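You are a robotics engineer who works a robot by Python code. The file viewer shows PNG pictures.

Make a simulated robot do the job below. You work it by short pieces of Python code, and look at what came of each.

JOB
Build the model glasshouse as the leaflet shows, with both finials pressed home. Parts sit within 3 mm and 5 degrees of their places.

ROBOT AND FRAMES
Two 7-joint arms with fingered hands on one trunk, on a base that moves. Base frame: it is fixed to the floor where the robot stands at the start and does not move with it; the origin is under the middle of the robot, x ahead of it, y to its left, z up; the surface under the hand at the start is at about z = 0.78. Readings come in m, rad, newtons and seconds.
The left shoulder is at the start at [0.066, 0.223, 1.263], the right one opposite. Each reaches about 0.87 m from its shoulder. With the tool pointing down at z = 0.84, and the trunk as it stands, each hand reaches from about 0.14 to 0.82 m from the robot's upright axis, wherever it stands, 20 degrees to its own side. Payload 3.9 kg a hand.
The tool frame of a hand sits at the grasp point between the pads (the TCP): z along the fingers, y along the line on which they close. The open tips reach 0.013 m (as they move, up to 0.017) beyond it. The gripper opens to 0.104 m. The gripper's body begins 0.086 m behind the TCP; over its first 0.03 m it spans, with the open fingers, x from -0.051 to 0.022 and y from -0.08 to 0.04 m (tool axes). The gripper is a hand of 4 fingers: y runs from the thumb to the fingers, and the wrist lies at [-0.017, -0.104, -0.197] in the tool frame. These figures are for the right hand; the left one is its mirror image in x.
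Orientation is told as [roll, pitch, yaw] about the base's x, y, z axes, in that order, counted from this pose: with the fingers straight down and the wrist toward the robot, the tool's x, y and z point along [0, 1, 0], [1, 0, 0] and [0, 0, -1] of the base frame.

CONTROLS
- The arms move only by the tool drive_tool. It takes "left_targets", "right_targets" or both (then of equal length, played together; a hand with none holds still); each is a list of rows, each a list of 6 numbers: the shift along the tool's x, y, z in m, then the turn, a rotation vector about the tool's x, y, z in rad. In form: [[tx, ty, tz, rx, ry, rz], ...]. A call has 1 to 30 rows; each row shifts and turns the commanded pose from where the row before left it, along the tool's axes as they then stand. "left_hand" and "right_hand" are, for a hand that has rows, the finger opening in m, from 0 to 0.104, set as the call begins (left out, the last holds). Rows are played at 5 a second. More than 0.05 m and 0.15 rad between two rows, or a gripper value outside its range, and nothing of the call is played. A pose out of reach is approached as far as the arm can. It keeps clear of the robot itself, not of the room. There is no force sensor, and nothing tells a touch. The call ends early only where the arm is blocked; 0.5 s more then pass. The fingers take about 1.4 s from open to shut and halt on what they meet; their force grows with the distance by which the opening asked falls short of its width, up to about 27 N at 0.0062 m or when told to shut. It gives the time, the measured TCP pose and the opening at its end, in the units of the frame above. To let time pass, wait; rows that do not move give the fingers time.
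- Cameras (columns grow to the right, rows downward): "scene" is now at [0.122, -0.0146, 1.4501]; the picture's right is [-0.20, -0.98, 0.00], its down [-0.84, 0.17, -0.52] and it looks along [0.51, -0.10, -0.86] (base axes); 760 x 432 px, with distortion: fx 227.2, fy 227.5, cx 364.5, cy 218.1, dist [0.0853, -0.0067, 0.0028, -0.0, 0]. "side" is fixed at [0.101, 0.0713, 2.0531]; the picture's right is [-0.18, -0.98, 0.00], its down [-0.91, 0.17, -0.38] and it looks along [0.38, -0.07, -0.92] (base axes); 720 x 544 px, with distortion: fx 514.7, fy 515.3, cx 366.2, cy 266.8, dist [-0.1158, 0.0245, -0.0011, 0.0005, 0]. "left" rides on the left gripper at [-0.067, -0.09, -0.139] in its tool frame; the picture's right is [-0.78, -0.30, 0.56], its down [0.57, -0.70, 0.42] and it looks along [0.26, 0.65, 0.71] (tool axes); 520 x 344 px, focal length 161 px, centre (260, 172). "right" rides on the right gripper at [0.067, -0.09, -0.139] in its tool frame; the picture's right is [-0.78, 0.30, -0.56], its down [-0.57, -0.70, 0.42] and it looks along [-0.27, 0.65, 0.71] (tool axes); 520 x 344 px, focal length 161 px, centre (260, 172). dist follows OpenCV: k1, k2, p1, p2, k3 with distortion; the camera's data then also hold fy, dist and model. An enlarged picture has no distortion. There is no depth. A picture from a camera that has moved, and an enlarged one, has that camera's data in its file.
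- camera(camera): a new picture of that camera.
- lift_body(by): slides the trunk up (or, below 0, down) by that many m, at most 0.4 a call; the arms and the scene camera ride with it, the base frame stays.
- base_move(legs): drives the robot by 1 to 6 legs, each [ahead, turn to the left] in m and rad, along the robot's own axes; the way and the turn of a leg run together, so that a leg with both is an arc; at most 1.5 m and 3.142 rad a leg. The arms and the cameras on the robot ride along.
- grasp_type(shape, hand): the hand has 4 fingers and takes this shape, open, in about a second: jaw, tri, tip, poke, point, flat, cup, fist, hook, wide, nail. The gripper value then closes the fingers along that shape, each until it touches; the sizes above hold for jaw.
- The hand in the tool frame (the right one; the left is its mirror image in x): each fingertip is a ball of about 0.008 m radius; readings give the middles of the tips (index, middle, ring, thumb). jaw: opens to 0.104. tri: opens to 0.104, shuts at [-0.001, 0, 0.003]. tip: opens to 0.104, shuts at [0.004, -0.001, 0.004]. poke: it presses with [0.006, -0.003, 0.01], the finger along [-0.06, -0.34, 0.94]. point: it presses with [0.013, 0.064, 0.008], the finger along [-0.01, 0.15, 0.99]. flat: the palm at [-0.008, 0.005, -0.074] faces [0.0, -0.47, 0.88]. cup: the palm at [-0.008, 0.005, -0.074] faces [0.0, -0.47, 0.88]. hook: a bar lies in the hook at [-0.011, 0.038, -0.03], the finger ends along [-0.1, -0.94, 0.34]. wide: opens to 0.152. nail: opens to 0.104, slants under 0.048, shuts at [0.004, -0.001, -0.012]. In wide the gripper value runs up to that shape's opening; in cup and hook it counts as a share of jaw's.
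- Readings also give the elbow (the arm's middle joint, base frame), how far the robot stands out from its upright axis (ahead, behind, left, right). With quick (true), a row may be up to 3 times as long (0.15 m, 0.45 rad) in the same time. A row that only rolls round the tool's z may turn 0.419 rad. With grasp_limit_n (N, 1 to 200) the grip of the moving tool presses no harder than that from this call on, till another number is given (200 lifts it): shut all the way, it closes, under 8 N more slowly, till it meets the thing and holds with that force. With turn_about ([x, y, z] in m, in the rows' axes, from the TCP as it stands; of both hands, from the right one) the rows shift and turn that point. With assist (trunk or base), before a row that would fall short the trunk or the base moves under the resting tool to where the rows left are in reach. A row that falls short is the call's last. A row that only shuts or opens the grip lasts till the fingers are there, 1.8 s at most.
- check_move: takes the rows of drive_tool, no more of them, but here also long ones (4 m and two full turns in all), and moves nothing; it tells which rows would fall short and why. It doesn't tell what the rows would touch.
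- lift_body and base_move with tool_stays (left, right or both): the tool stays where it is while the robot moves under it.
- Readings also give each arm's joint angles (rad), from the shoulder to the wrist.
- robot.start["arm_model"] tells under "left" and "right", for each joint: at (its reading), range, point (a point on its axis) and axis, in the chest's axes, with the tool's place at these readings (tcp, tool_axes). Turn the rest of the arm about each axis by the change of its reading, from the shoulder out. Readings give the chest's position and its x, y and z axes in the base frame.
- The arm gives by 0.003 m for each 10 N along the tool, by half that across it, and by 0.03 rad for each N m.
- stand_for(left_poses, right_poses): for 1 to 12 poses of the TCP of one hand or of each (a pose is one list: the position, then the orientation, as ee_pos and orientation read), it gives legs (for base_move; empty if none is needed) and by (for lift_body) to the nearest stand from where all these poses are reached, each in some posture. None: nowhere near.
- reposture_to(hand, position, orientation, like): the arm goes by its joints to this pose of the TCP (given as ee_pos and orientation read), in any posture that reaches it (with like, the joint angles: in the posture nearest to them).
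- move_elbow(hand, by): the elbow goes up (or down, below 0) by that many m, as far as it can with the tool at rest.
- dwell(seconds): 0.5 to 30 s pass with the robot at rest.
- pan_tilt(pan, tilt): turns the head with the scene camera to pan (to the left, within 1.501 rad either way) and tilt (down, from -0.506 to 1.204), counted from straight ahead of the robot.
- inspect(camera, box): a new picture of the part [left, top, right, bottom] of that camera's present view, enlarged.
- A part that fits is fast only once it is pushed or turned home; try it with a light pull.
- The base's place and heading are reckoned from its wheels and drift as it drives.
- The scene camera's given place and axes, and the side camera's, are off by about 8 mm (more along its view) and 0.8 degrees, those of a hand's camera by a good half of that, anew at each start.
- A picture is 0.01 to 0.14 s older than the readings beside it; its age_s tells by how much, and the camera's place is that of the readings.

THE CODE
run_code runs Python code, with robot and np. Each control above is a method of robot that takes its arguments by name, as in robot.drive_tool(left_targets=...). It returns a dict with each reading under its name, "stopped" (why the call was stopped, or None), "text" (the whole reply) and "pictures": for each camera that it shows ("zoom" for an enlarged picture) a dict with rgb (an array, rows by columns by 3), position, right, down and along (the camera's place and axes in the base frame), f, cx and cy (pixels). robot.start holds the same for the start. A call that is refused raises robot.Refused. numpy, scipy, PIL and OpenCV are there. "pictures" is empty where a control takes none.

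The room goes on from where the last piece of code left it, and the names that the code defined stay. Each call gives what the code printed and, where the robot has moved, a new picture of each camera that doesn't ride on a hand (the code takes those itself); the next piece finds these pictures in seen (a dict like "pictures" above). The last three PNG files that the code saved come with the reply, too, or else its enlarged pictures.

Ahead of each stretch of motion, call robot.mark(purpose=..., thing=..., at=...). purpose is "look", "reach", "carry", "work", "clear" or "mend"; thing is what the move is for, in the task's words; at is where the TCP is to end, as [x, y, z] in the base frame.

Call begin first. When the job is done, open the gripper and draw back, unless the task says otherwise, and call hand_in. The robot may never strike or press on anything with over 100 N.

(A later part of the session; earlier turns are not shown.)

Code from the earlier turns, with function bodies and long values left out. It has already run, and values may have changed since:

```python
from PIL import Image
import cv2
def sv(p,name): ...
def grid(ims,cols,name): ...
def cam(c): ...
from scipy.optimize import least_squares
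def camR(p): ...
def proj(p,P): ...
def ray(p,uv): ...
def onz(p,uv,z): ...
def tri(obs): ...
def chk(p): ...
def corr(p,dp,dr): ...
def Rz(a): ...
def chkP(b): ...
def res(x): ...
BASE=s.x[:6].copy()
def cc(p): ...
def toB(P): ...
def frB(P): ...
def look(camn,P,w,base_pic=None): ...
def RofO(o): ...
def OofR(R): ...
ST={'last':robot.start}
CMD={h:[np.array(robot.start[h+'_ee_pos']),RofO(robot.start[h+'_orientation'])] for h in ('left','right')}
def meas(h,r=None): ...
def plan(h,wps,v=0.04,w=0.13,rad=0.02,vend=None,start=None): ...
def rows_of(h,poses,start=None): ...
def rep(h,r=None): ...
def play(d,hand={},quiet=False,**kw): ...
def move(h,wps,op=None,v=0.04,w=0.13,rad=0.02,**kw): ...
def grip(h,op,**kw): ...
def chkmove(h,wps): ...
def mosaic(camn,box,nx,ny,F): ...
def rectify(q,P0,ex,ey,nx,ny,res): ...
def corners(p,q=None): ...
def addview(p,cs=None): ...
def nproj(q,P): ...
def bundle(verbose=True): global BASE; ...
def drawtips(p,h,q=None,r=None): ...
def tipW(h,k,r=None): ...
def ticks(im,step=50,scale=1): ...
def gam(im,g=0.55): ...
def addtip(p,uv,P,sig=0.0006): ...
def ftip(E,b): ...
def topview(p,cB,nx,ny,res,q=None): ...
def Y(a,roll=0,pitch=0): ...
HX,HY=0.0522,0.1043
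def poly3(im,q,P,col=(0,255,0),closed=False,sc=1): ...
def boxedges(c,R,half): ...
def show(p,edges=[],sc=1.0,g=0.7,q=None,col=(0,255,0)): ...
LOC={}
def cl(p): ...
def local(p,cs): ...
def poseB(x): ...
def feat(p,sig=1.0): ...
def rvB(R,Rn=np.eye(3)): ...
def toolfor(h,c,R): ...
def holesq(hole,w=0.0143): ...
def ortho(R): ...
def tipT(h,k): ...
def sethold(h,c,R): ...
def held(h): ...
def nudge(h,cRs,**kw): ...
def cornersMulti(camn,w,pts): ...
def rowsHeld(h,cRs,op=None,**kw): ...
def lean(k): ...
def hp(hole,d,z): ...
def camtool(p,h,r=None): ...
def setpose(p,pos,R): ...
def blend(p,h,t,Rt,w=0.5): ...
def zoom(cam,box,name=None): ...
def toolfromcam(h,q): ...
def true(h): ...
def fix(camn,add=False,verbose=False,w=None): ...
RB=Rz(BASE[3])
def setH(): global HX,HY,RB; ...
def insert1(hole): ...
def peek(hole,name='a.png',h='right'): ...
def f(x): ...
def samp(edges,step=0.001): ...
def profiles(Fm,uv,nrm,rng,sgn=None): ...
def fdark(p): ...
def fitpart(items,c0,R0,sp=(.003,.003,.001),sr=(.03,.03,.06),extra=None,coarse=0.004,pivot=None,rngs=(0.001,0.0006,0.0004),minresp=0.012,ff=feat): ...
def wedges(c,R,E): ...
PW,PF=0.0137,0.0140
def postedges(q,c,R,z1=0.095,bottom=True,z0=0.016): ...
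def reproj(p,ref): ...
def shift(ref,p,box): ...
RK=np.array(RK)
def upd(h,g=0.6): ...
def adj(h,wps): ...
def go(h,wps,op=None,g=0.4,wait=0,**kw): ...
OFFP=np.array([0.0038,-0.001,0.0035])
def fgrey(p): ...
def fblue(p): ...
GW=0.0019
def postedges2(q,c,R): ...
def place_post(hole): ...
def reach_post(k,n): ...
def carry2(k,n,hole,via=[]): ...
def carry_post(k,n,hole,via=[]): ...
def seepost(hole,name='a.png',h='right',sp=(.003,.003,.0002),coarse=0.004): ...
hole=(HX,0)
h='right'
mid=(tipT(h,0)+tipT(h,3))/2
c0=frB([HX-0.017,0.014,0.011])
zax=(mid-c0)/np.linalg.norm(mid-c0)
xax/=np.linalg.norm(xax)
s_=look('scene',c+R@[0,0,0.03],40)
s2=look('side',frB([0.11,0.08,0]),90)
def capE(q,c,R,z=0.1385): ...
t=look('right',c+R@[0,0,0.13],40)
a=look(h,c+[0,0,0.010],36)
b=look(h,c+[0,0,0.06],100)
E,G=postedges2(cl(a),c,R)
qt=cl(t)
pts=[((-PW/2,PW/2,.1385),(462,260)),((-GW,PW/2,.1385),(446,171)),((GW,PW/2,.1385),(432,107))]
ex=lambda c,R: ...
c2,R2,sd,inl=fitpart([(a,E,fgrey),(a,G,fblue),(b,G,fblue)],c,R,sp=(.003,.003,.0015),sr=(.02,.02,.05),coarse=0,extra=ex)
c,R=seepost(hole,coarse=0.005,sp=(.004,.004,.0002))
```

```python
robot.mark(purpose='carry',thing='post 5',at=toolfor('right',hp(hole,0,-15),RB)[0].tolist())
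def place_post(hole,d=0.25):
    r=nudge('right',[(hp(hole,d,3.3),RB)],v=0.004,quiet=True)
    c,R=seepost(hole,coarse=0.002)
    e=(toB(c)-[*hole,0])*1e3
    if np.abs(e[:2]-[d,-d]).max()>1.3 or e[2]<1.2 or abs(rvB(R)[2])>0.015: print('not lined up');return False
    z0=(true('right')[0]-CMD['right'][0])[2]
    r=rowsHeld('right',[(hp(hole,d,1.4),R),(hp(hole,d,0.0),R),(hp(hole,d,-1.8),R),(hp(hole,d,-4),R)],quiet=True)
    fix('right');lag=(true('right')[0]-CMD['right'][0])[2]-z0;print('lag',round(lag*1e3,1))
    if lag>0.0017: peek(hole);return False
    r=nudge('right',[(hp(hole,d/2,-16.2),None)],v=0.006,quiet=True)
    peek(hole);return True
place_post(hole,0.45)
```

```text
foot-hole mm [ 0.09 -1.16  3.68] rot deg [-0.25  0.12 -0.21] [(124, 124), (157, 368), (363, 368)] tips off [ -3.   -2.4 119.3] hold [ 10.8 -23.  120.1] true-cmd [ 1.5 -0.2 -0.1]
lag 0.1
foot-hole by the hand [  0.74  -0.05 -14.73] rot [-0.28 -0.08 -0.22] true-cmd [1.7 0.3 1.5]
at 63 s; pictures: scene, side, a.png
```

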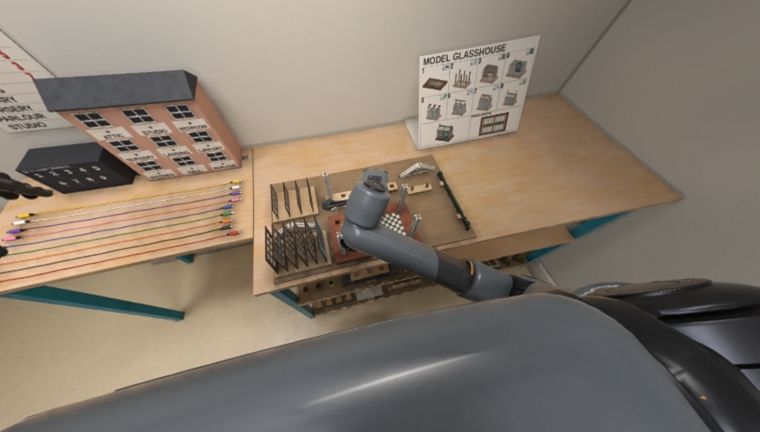

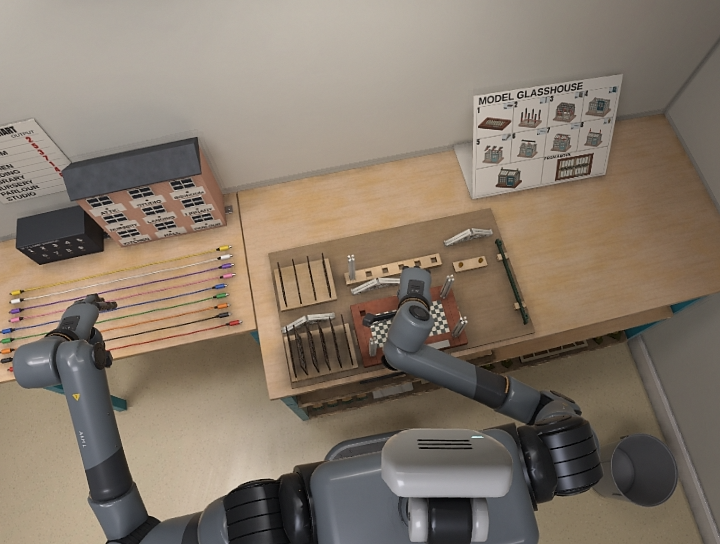

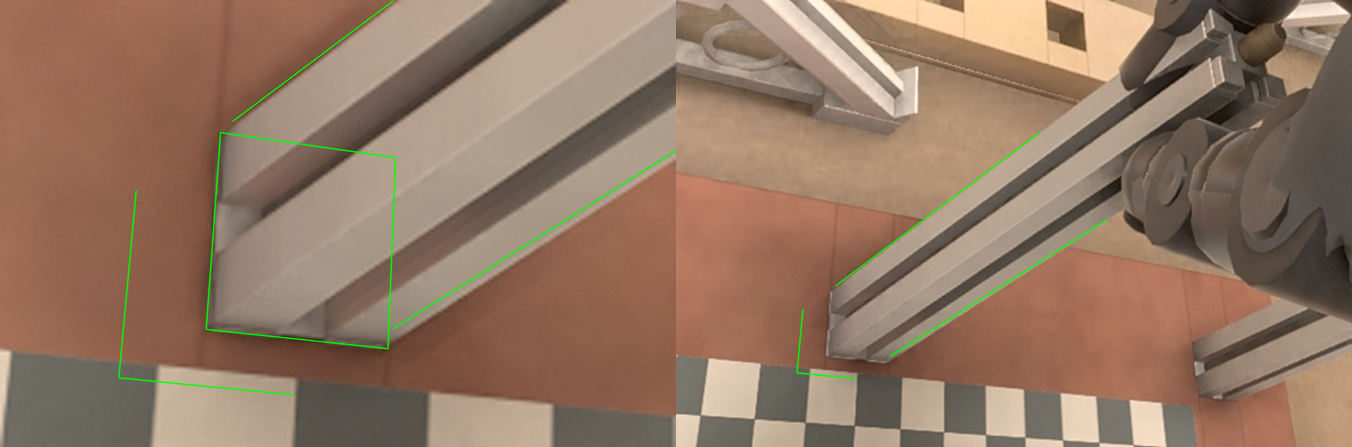

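```python
robot.mark(purpose='clear',thing='post 5',at=(true('right')[0]+[0,0,0.05]).tolist())
r=grip('right',0.032);print(r['right_fingertips']);peek(hole)
```

```text
right t 64.8 pos [ 0.4842 -0.1077  0.9149] ori [-0.047 -0.182 -0.339] err mm [-2.6  1.3 -2.5] w 0.0374 stop None
[[0.0091, 0.0244, 0.0036], [-0.0114, -0.0039, -0.0463], [-0.0299, -0.0063, -0.0534], [-0.0004, -0.0253, 0.0029]]
right 179 fix mm/mrad [-5.  16.4 -4.9 49.3 21.2 35.6] rms 2.51
foot-hole by the hand [ -4.66   2.71 -20.71] rot [-0.4  -3.19  0.01] true-cmd [-10.4   2.8  -4.8]
at 65 s; pictures: scene, side, a.png
```

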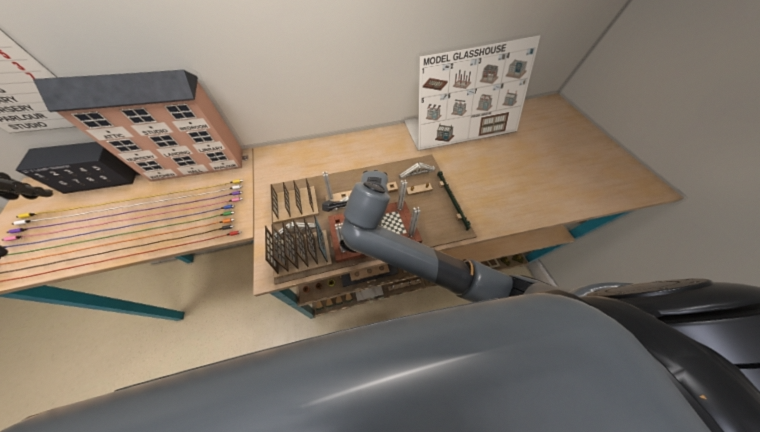

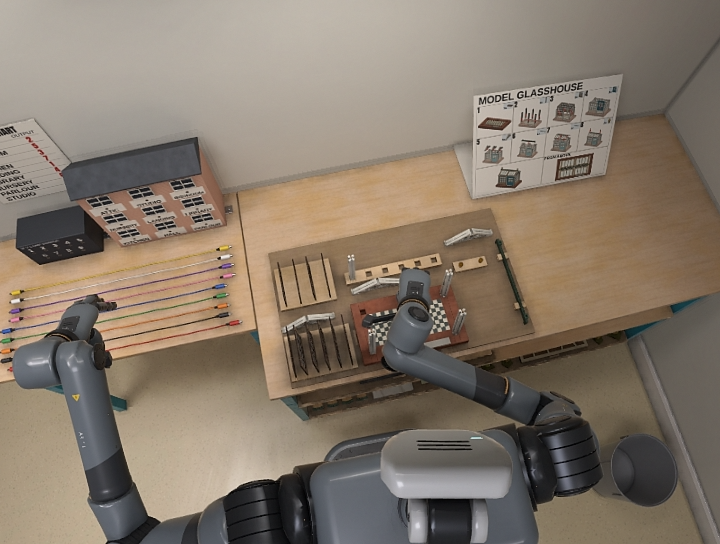

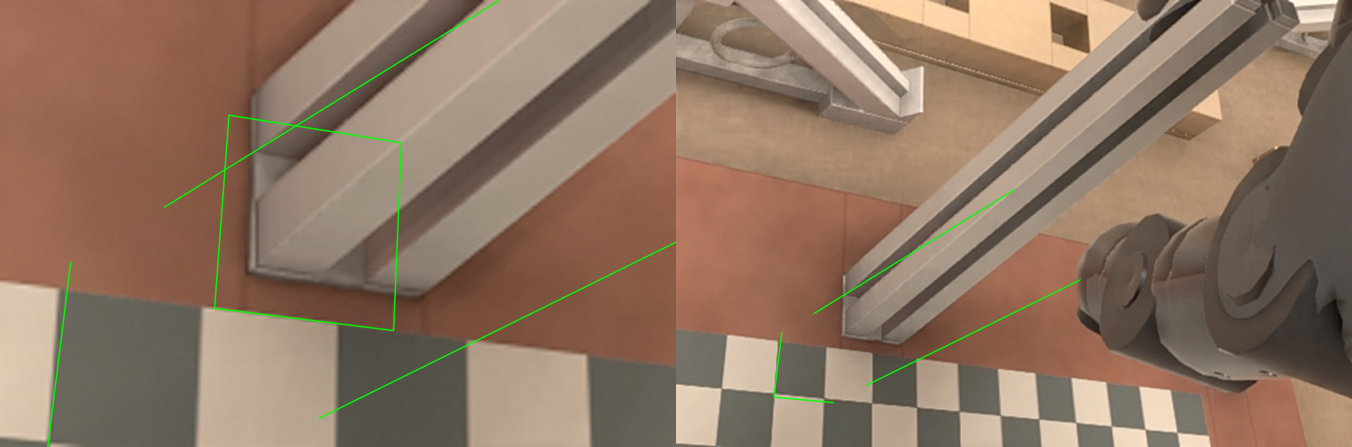

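```python
LOC.pop('right');LOC.pop('side');LOC.pop('scene')
t=look('right',tipW('right',0),60);t2=look('right',frB([0.03,0,0.05]),300)
s1=look('side',BASE[:3],130);s2=look('scene',BASE[:3]+[0,0,0.04],130)
grid([cv2.resize(gam(drawtips(t,'right')),None,fx=1.4,fy=1.4),cv2.resize(gam(t2['rgb'],.8),None,fx=1.4,fy=1.4),show(s1),show(s2)],2,'a.png')
```

```text
at 65 s; pictures: a.png
```

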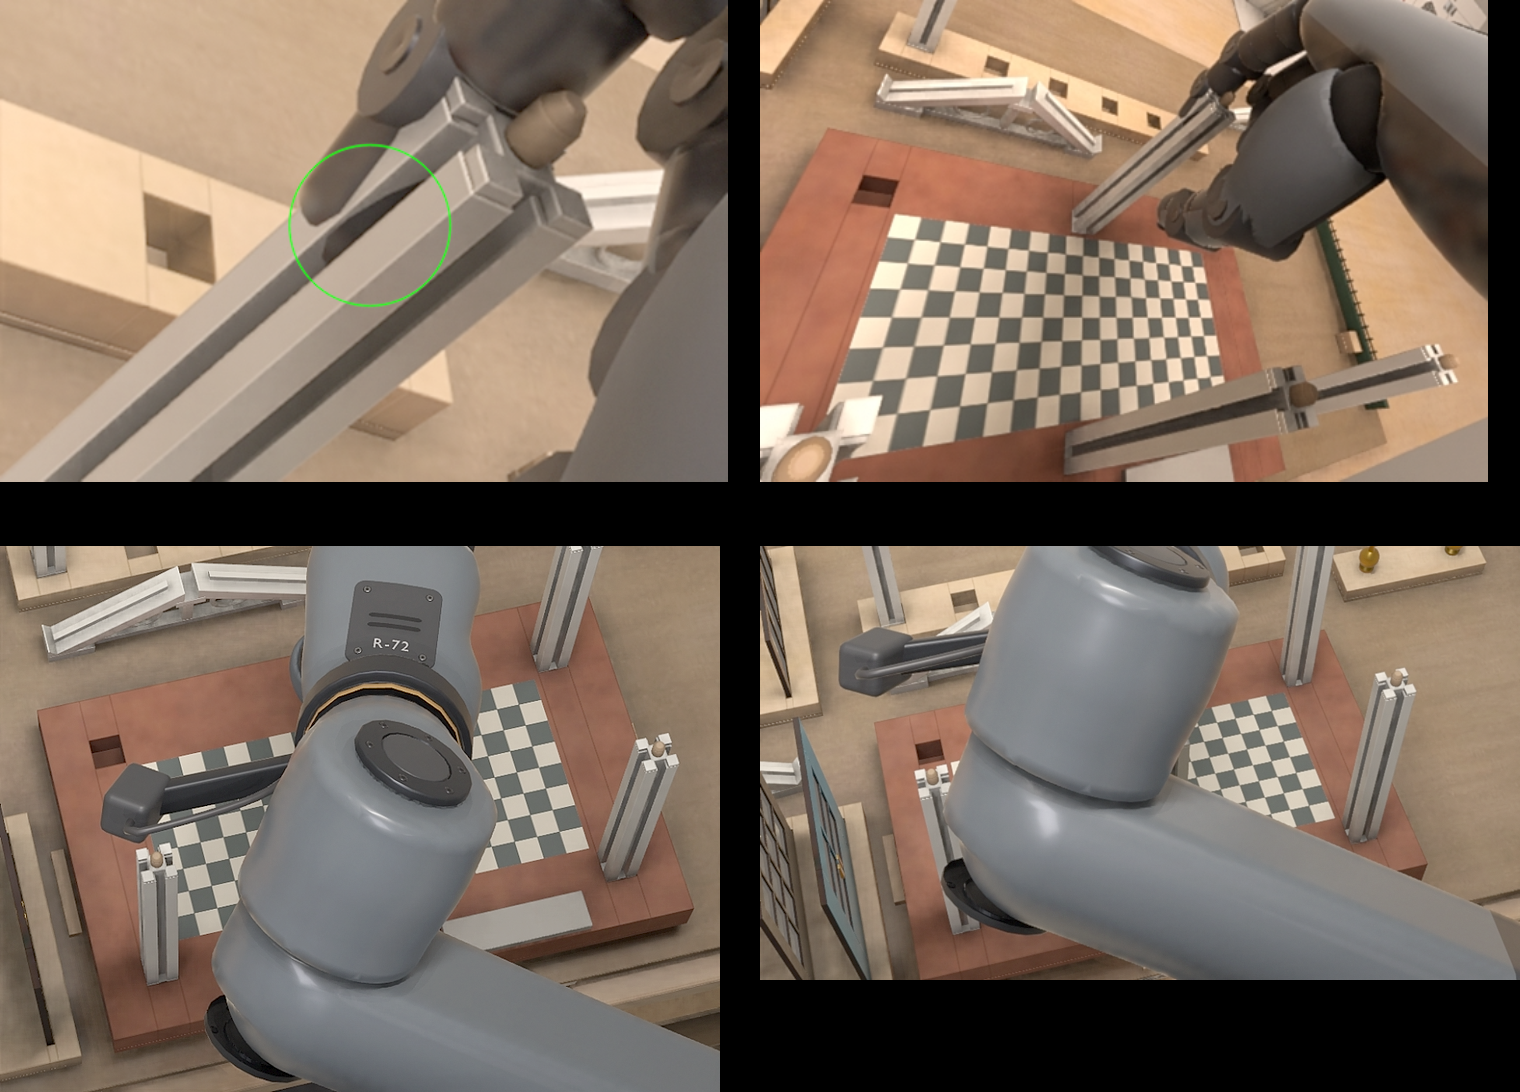

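```python
p,R=CMD['right'];tg=p+R@np.array([-0.0021,-0.0178,0.0])
robot.mark(purpose='mend',thing='post 5',at=tg.tolist())
r=move('right',[(tg,None)],v=0.004)
print(r['right_fingertips'])
fix('right',verbose=True);fix('side',verbose=True)
def state(name='a.png'):
    t=look('right',tipW('right',0),60);t2=look('right',frB([*hole,0.055]),120)
    s1=look('side',BASE[:3],130);s2=look('right',frB([*hole,0.005]),40)
    c0=frB([*hole,-0.015]);E=postedges(cl(t2),c0,RB,bottom=False,z1=0.138)
    grid([cv2.resize(gam(drawtips(t,'right',cl(t))),None,fx=1.4,fy=1.4),show(t2,wedges(c0,RB,E),1.4,q=cl(t2)),show(s1,[[frB([a*0.0797,b*0.132,0]) for a,b in [(1,1),(-1,1),(-1,-1),(1,-1),(1,1)]]]),show(s2,holesq(hole),1.4,q=cl(s2))],2,name)
    print('index',toB(tipT('right',0))*1e3)
state()
```

```text
right t 67.0 pos [ 0.4694 -0.1052  0.9148] ori [-0.039 -0.192 -0.343] err mm [-0.2 -0.1  0.7] w 0.0329 stop None
[[0.0088, 0.0265, 0.0062], [-0.0114, -0.0039, -0.0463], [-0.0299, -0.0063, -0.0534], [-0.0004, -0.0253, 0.0029]]
right 289 fix mm/mrad [-0.8 -0.4 -1.2 -0.8 -0.5 -0. ] rms 0.36
side 39 fix mm/mrad [ 0.   0.   0.  -0.7 -0.7 -0.6] rms 0.34
index [ 60.5843  -1.2793 103.254 ]
at 67 s; pictures: scene, side, a.png
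```

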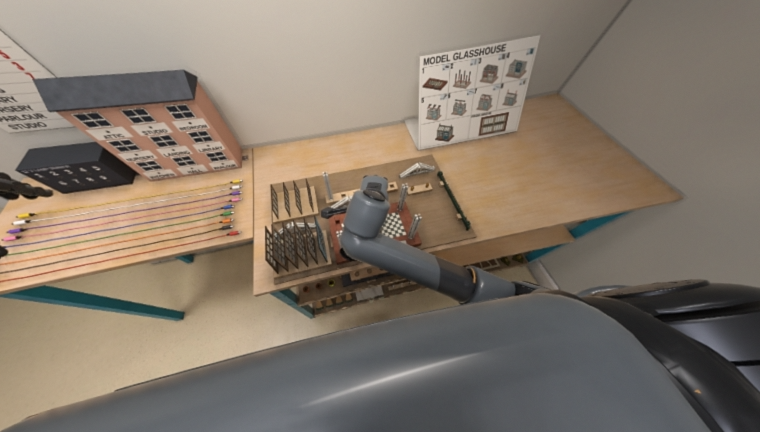

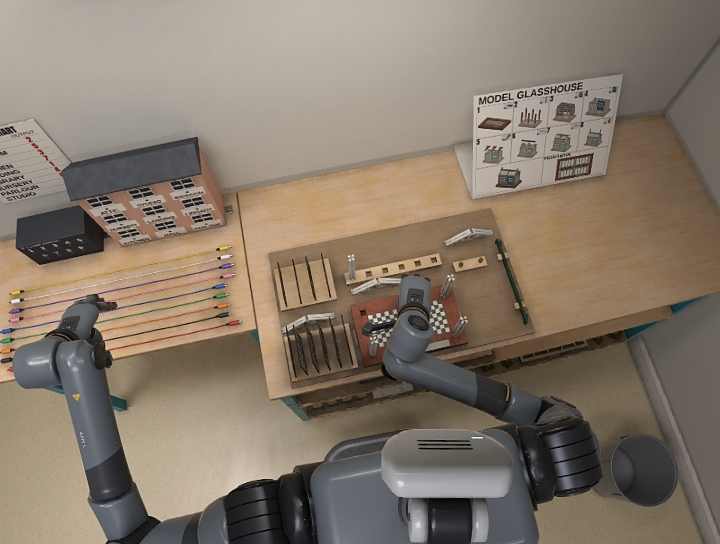

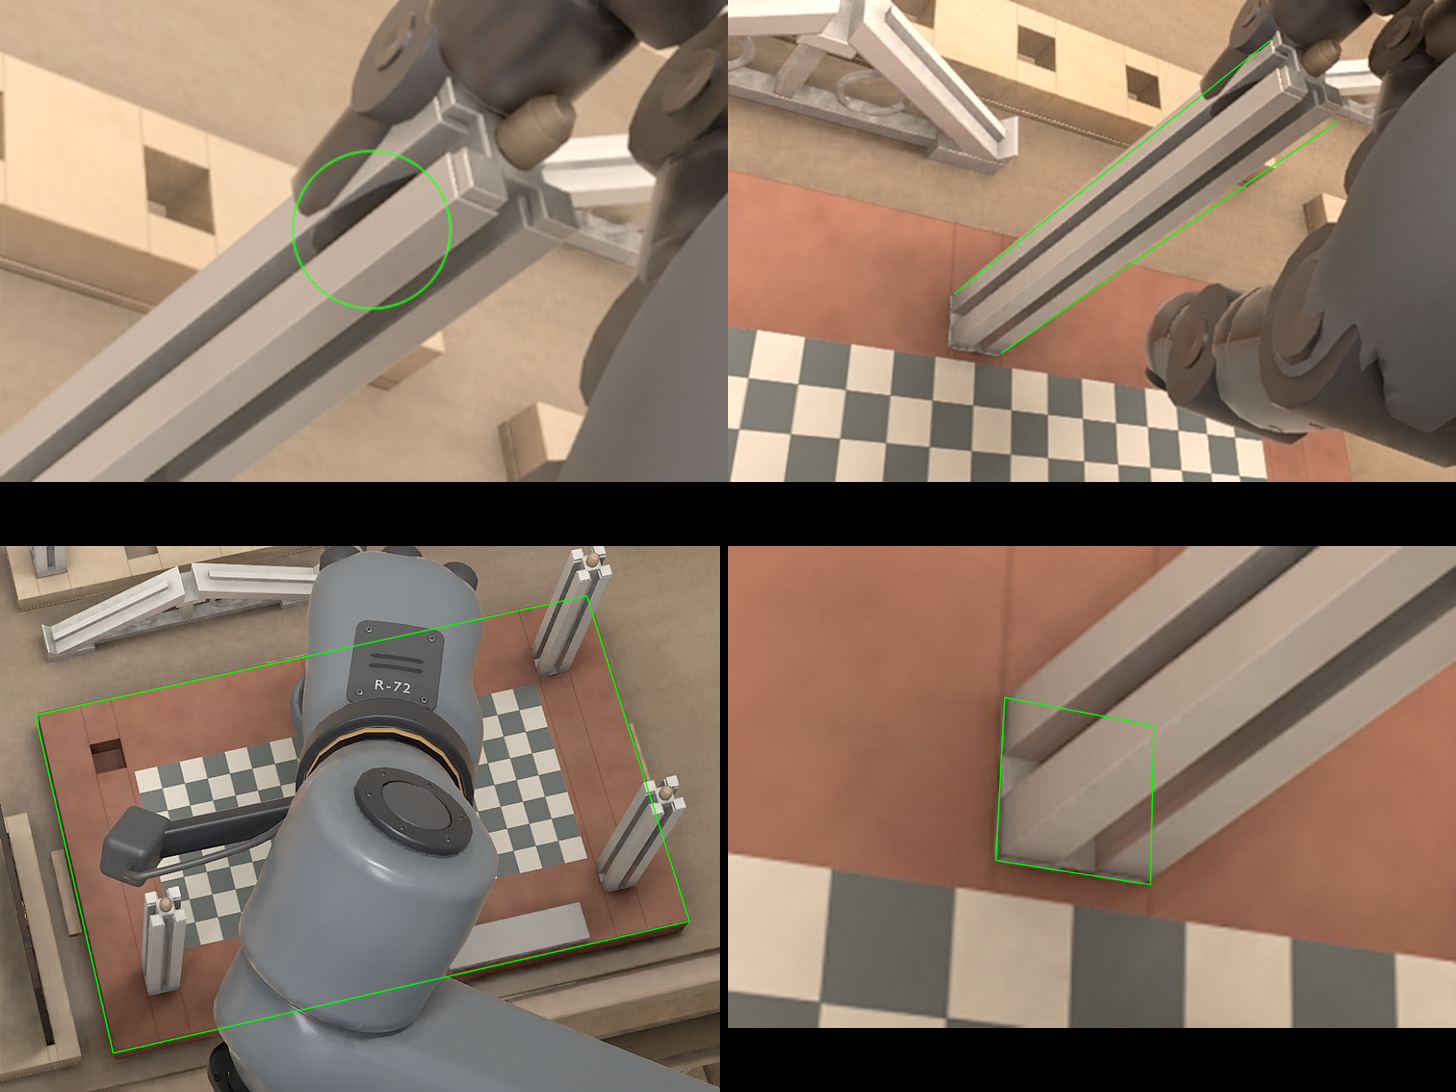

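```python
p,R=CMD['right'];tg=p+RB@np.array([0.003,0,-0.008])
robot.mark(purpose='mend',thing='post 5',at=tg.tolist())
r=move('right',[(tg,None)],v=0.002)
print(r['right_fingertips'])
fix('right',verbose=True);fix('side',verbose=True);state();print((true('right')[0]-CMD['right'][0])*1e3)
```

```text
right t 68.6 pos [ 0.4734 -0.105   0.9134] ori [-0.036 -0.208 -0.346] err mm [ 0.8 -0.   7.3] w 0.0346 stop None
[[0.0088, 0.023, 0.0029], [-0.0114, -0.0039, -0.0463], [-0.0299, -0.0063, -0.0534], [-0.0004, -0.0253, 0.0029]]
right 290 fix mm/mrad [ 0.   0.9 -0.5 -0.9 -2.   0.6] rms 0.35
side 39 fix mm/mrad [ 0.   0.   0.  -0.7 -0.8 -0.8] rms 0.32
index [ 60.4211   0.0103 103.47  ]
[0.8435 1.611  6.7691]
at 69 s; pictures: scene, side, a.png
```

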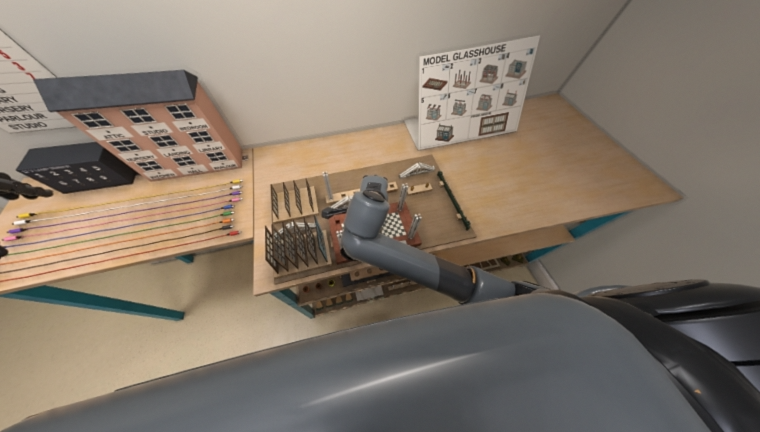

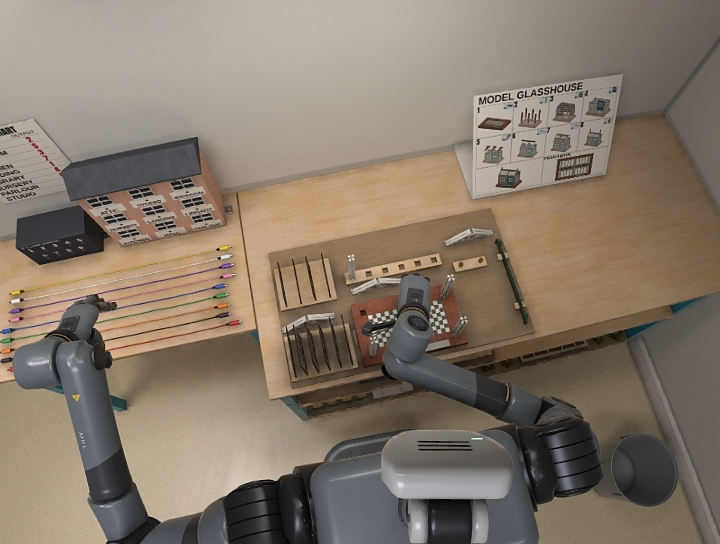

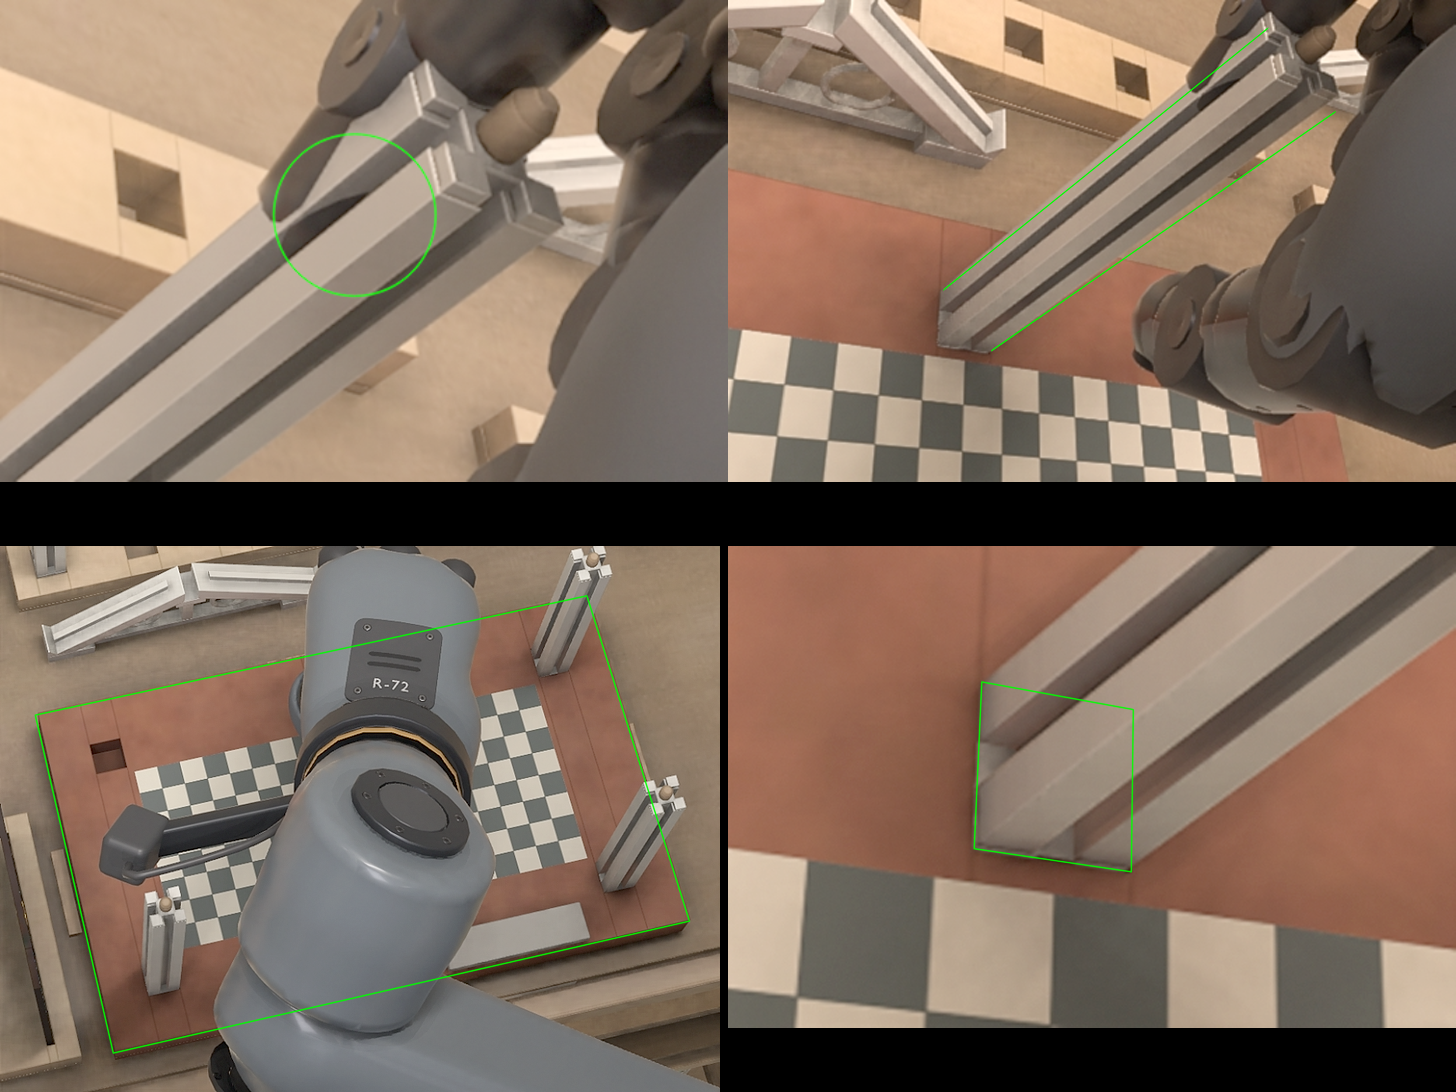

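```python
tref=look('right',tipW('right',0),60)
p,R=CMD['right'];tg=p+RB@np.array([0.005,0,-0.005])
robot.mark(purpose='mend',thing='post 5',at=tg.tolist())
r=move('right',[(tg,None)],v=0.0015)
print(r['right_fingertips'])
fix('right',verbose=True);fix('side',verbose=True);state();print((true('right')[0]-CMD['right'][0])*1e3)
```

```text
right t 70.5 pos [ 0.4777 -0.1042  0.9019] ori [-0.043 -0.19  -0.344] err mm [0.1 0.6 0.8] w 0.0299 stop None
[[0.0097, 0.0229, 0.0048], [-0.0114, -0.0039, -0.0463], [-0.0299, -0.0063, -0.0534], [-0.0004, -0.0253, 0.0029]]
right 287 fix mm/mrad [-0.7  0.9 -0.1  0.1 -1.3  0. ] rms 0.35
side 35 fix mm/mrad [ 0.   0.   0.  -0.8 -0.8 -0.9] rms 0.4
index [65.09    0.2909 89.2003]
[-0.0506  1.1967 -0.1219]
at 70 s; pictures: scene, side, a.png
```

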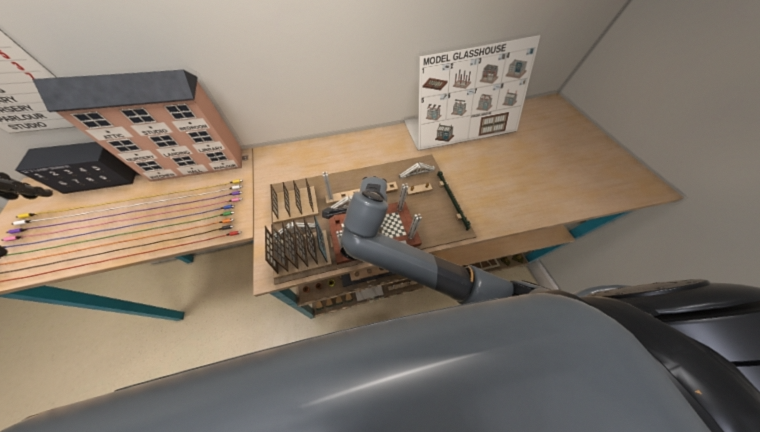

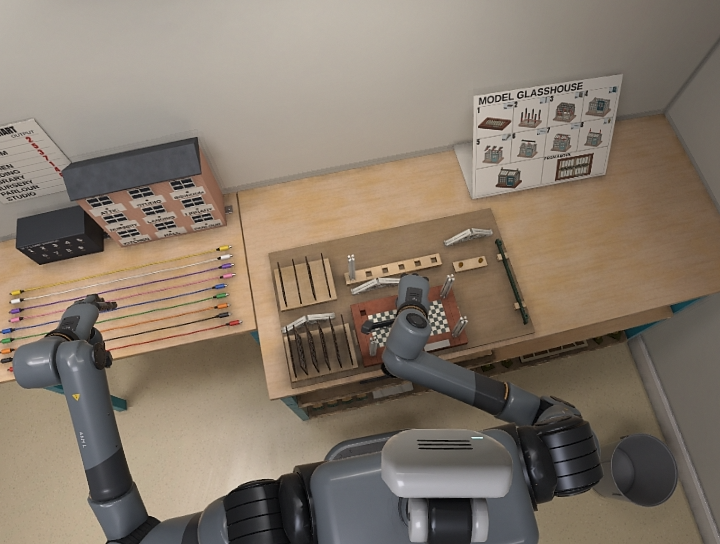

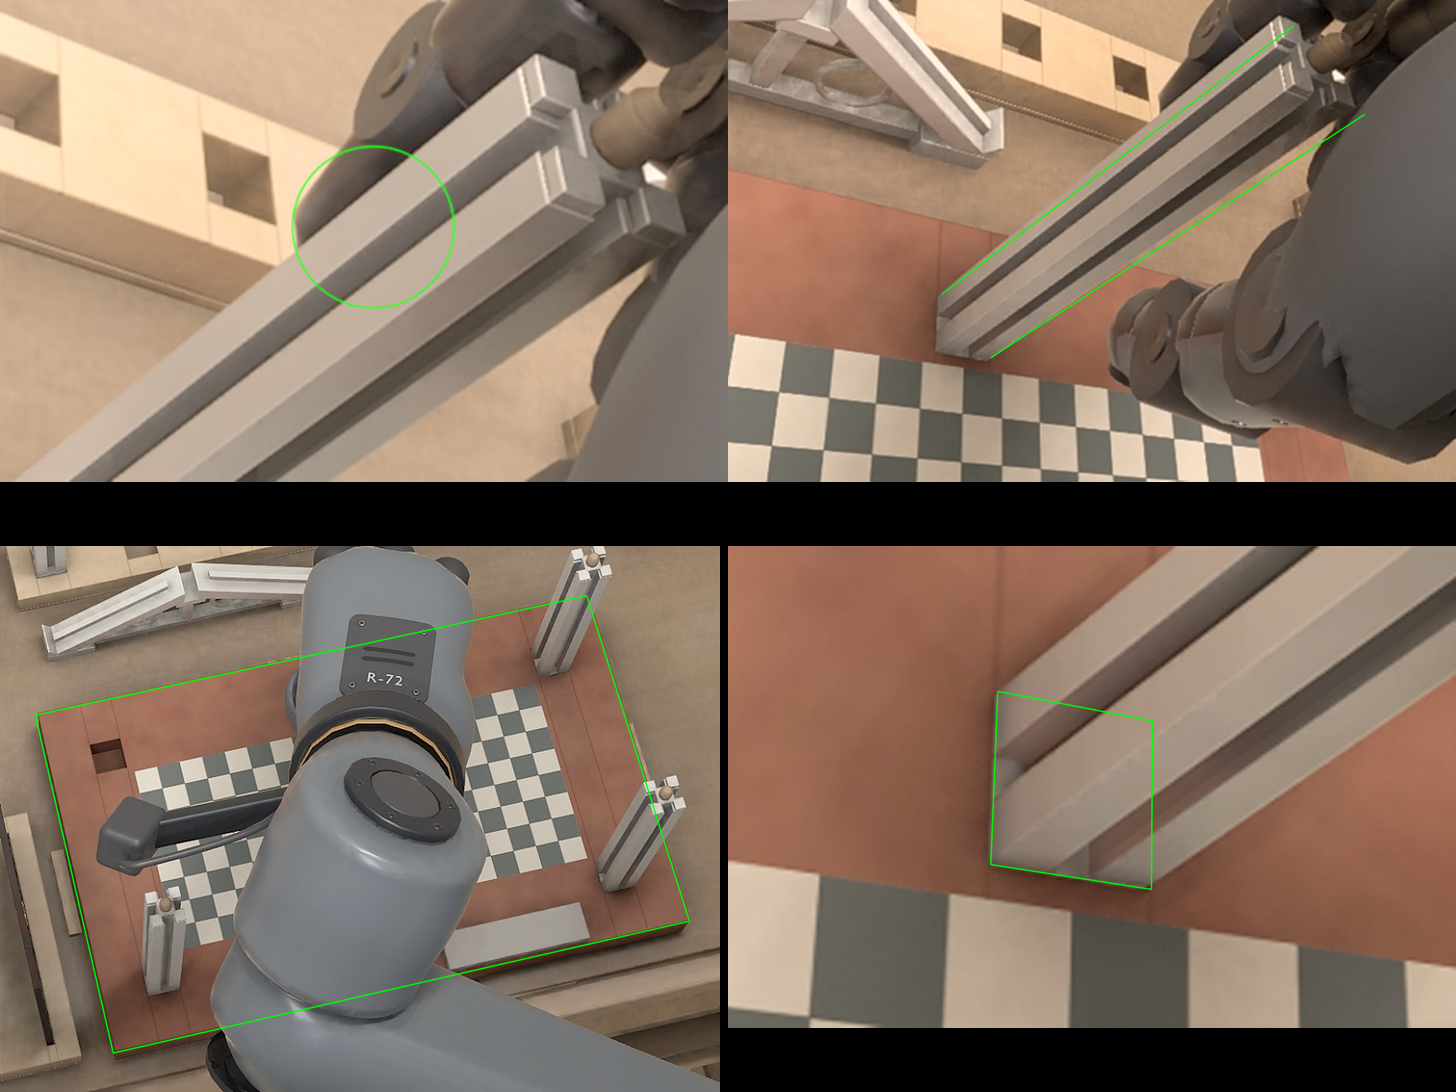

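```python
p,R=CMD['right'];tg=p+RB@np.array([0.007,0,0])
robot.mark(purpose='mend',thing='post 5',at=tg.tolist())
r=move('right',[(tg,None)],v=0.003)
print(r['right_fingertips'])
fix('right',verbose=True);fix('side',verbose=True);state();print((true('right')[0]-CMD['right'][0])*1e3)
```

```text
right t 71.6 pos [ 0.4855 -0.1045  0.9011] ori [-0.043 -0.19  -0.344] err mm [ 0.9 -0.   0. ] w 0.03 stop None
[[0.0097, 0.0229, 0.0048], [-0.0114, -0.0039, -0.0463], [-0.0299, -0.0063, -0.0534], [-0.0004, -0.0253, 0.0029]]
right 281 fix mm/mrad [-0.2 -0.3 -0.9  0.2 -1.1 -0. ] rms 0.4
side 32 fix mm/mrad [ 0.   0.   0.  -0.8 -0.8 -0.9] rms 0.4
index [72.7829  0.2035 89.5309]
[0.645  1.1479 0.2128]
at 72 s; pictures: scene, side, a.png
```

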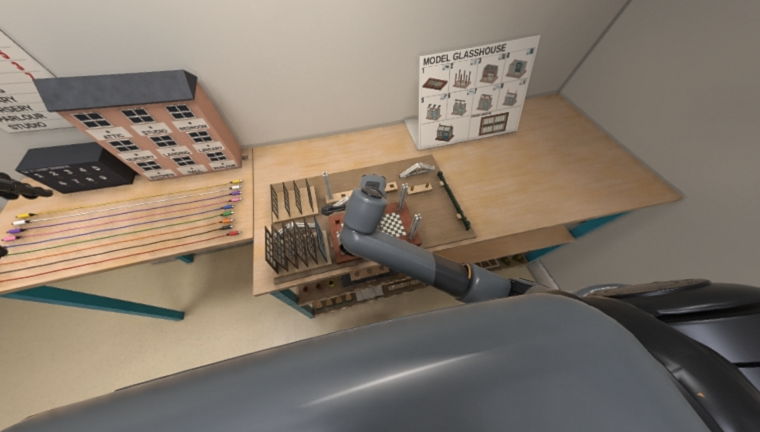

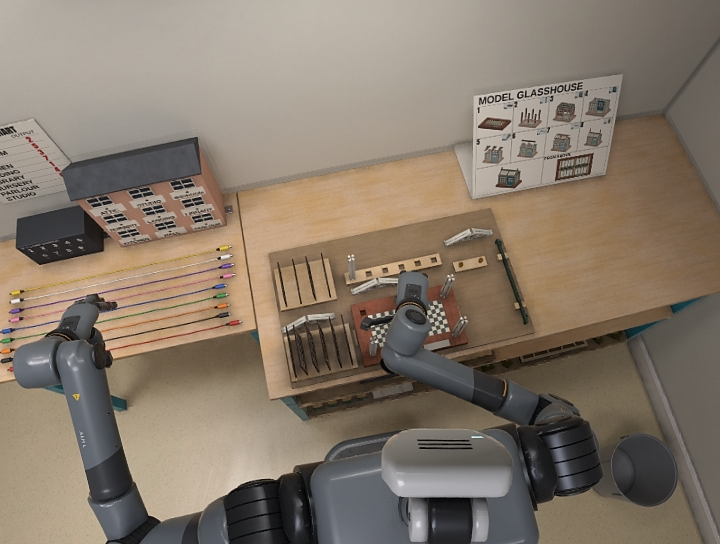

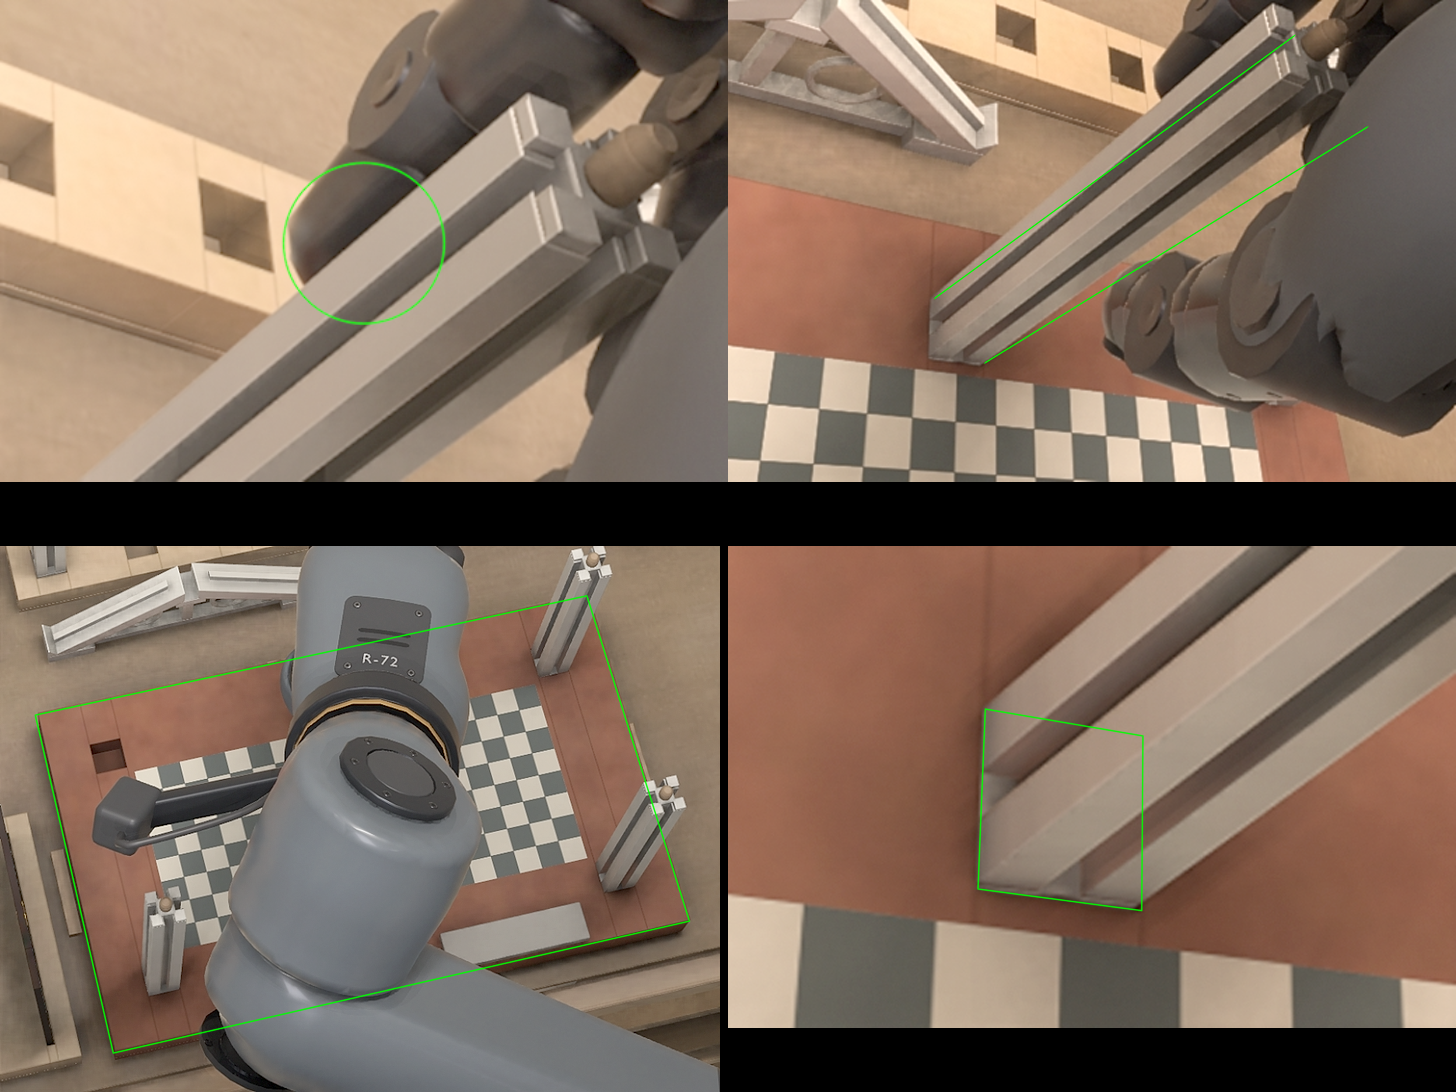

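```python
p,R=CMD['right'];tg=p+RB@np.array([-0.001,0,0.018])
robot.mark(purpose='clear',thing='post 5',at=(p+[0,0,0.07]).tolist())
r=move('right',[(tg,None)],op=0.042,v=0.006)
print(r['right_fingertips'])
fix('right',verbose=True);fix('side',verbose=True);state();print((true('right')[0]-CMD['right'][0])*1e3)
```

```text
right t 72.9 pos [ 0.4848 -0.1047  0.9191] ori [-0.042 -0.19  -0.345] err mm [ 1.2 -0.2  0. ] w 0.0403 stop None
[[0.0093, 0.0277, 0.0049], [-0.0114, -0.0039, -0.0463], [-0.0299, -0.0063, -0.0534], [0.0006, -0.0304, 0.0031]]
right 289 fix mm/mrad [-0.7  0.6 -0.9  0.1 -2.3 -1.4] rms 0.36
side 32 fix mm/mrad [ 0.   0.   0.  -0.7 -0.7 -0.7] rms 0.37
index [ 76.478   -1.6777 108.3061]
[1.096  1.4015 0.1616]
at 73 s; pictures: scene, side, a.png
```

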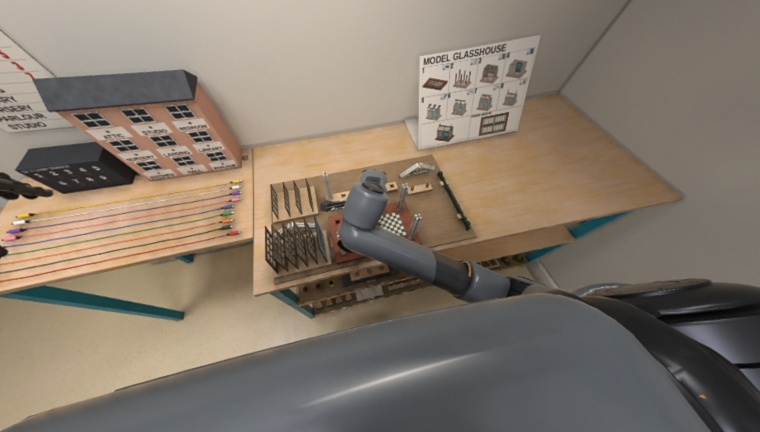

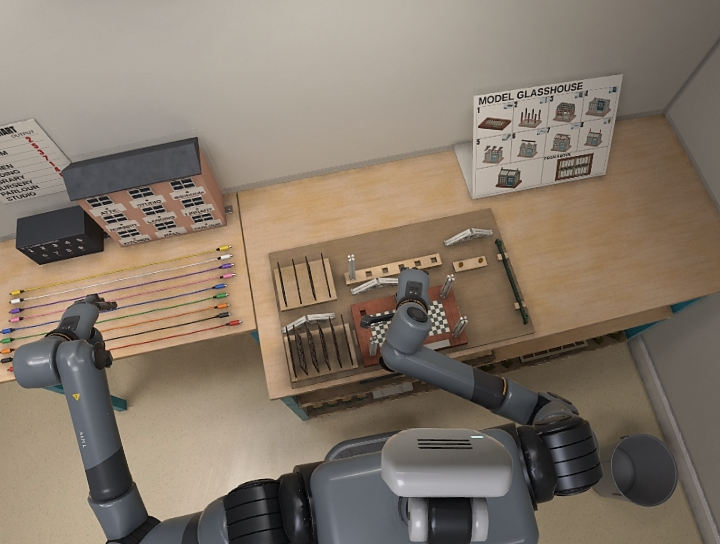

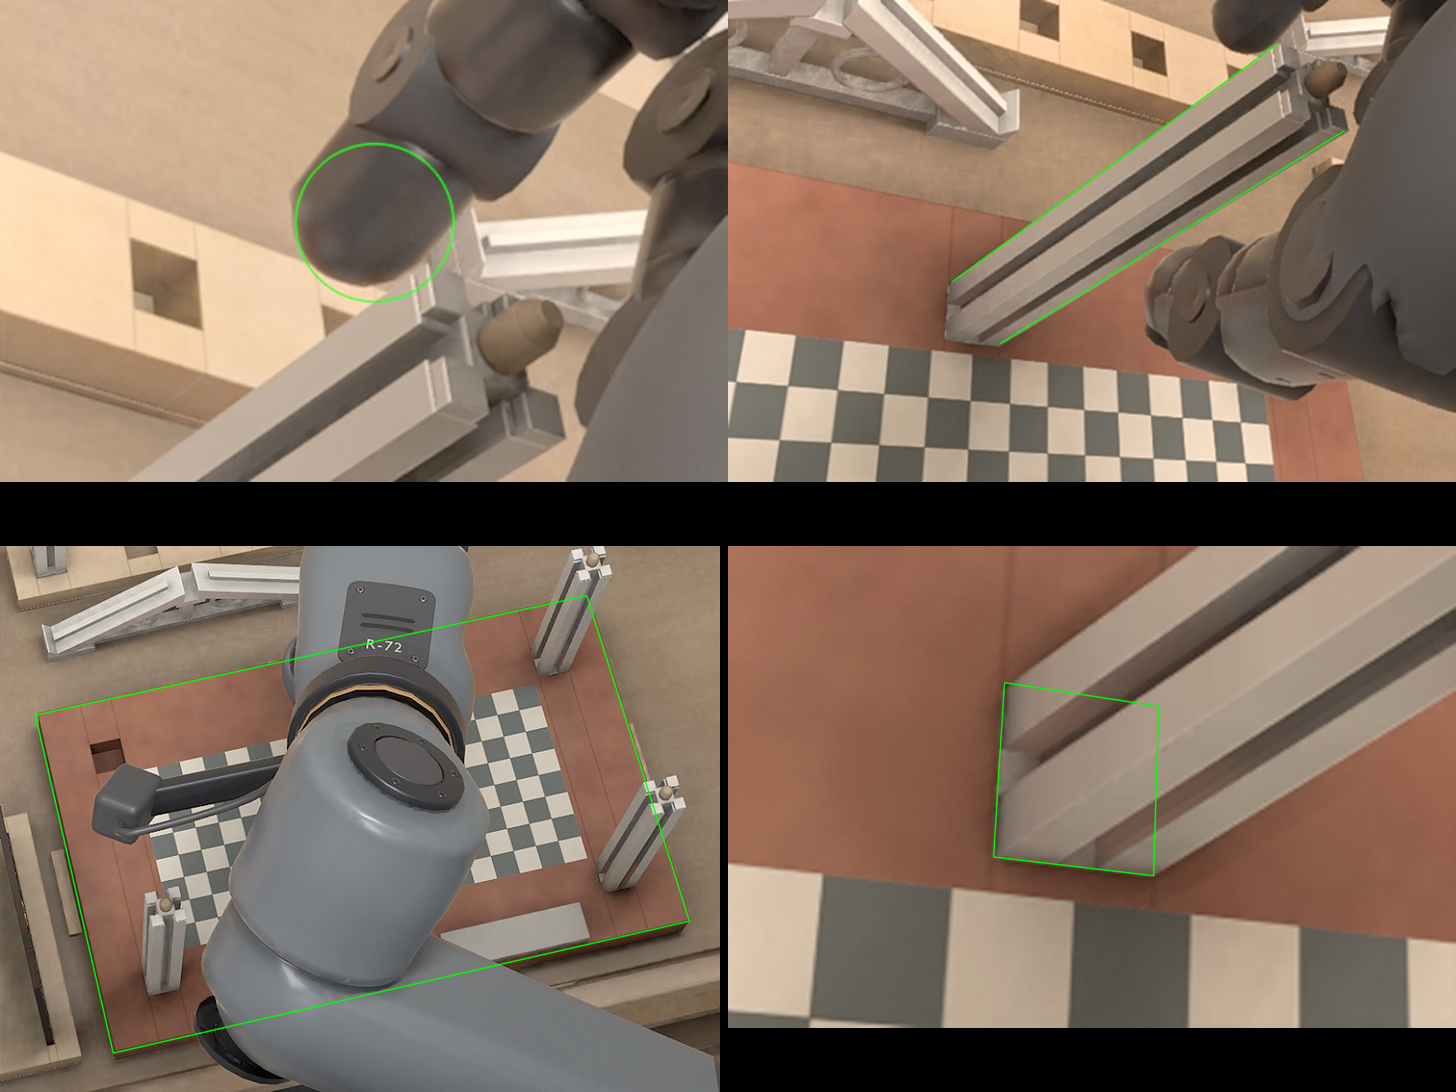

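```python
RP=Y(np.radians(-18));k=0
g=frB([0.1553,RK[k][1],0.102])-RP@OFFP;p=true('right')[0]
robot.mark(purpose='reach',thing='post 6',at=g.tolist())
r=go('right',[(p+[0,0,0.058],None),(g+[0,0,0.055],RP),(g,RP)],op=0.034,v=0.04,rad=0.02,quiet=True)
def rebase():
    """base has shifted: refit x,y,yaw from the fixed side camera"""
    global BASE
    p=look('side',BASE[:3],120);cs=corners(p);q=cc(p)
    q=corr(q,SIDE0[:3],SIDE0[3:])
    f=lambda x:((nproj(q,chkP(BASE+np.r_[x[0],x[1],0,x[2],0,0])[cs[:,0].astype(int)])-cs[:,1:])*1.3e4).ravel()
    s=least_squares(f,np.zeros(3),x_scale=1e-3);print('base shift',s.x*1e3,len(cs),np.sqrt(np.mean(s.fun**2)));return s.x
SIDE0=np.array([0.1,0,0.1,0,-0.3,-0.4])*1e-3
d=rebase()
BASE0=BASE.copy()
fix('right');m=toB((tipT('right',0)+tipT('right',3))/2)*1e3;print('tips mid',m,'post y',RK[k][1]*1e3,toB((tipW('right',0)+tipW('right',3))/2)*1e3)
a=look('right',frB([0.155,RK[k][1],0.09]),100)
c0=frB([0.155,RK[k][1],-0.0174]);E=postedges(cl(a),c0,RB,bottom=False,z0=0.02,z1=0.13)
Image.fromarray(show(a,wedges(c0,RB,E),1.3,q=cl(a))).save('a.png')
```

```text
base shift [ 0.8505 -0.7784 -1.0201] 29 0.68141416999584
tips mid [155.0917 110.4431 101.4185] post y 109.79941456161666 [155.4173 109.4152 102.38  ]
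at 75 s; pictures: scene, side, a.png
```

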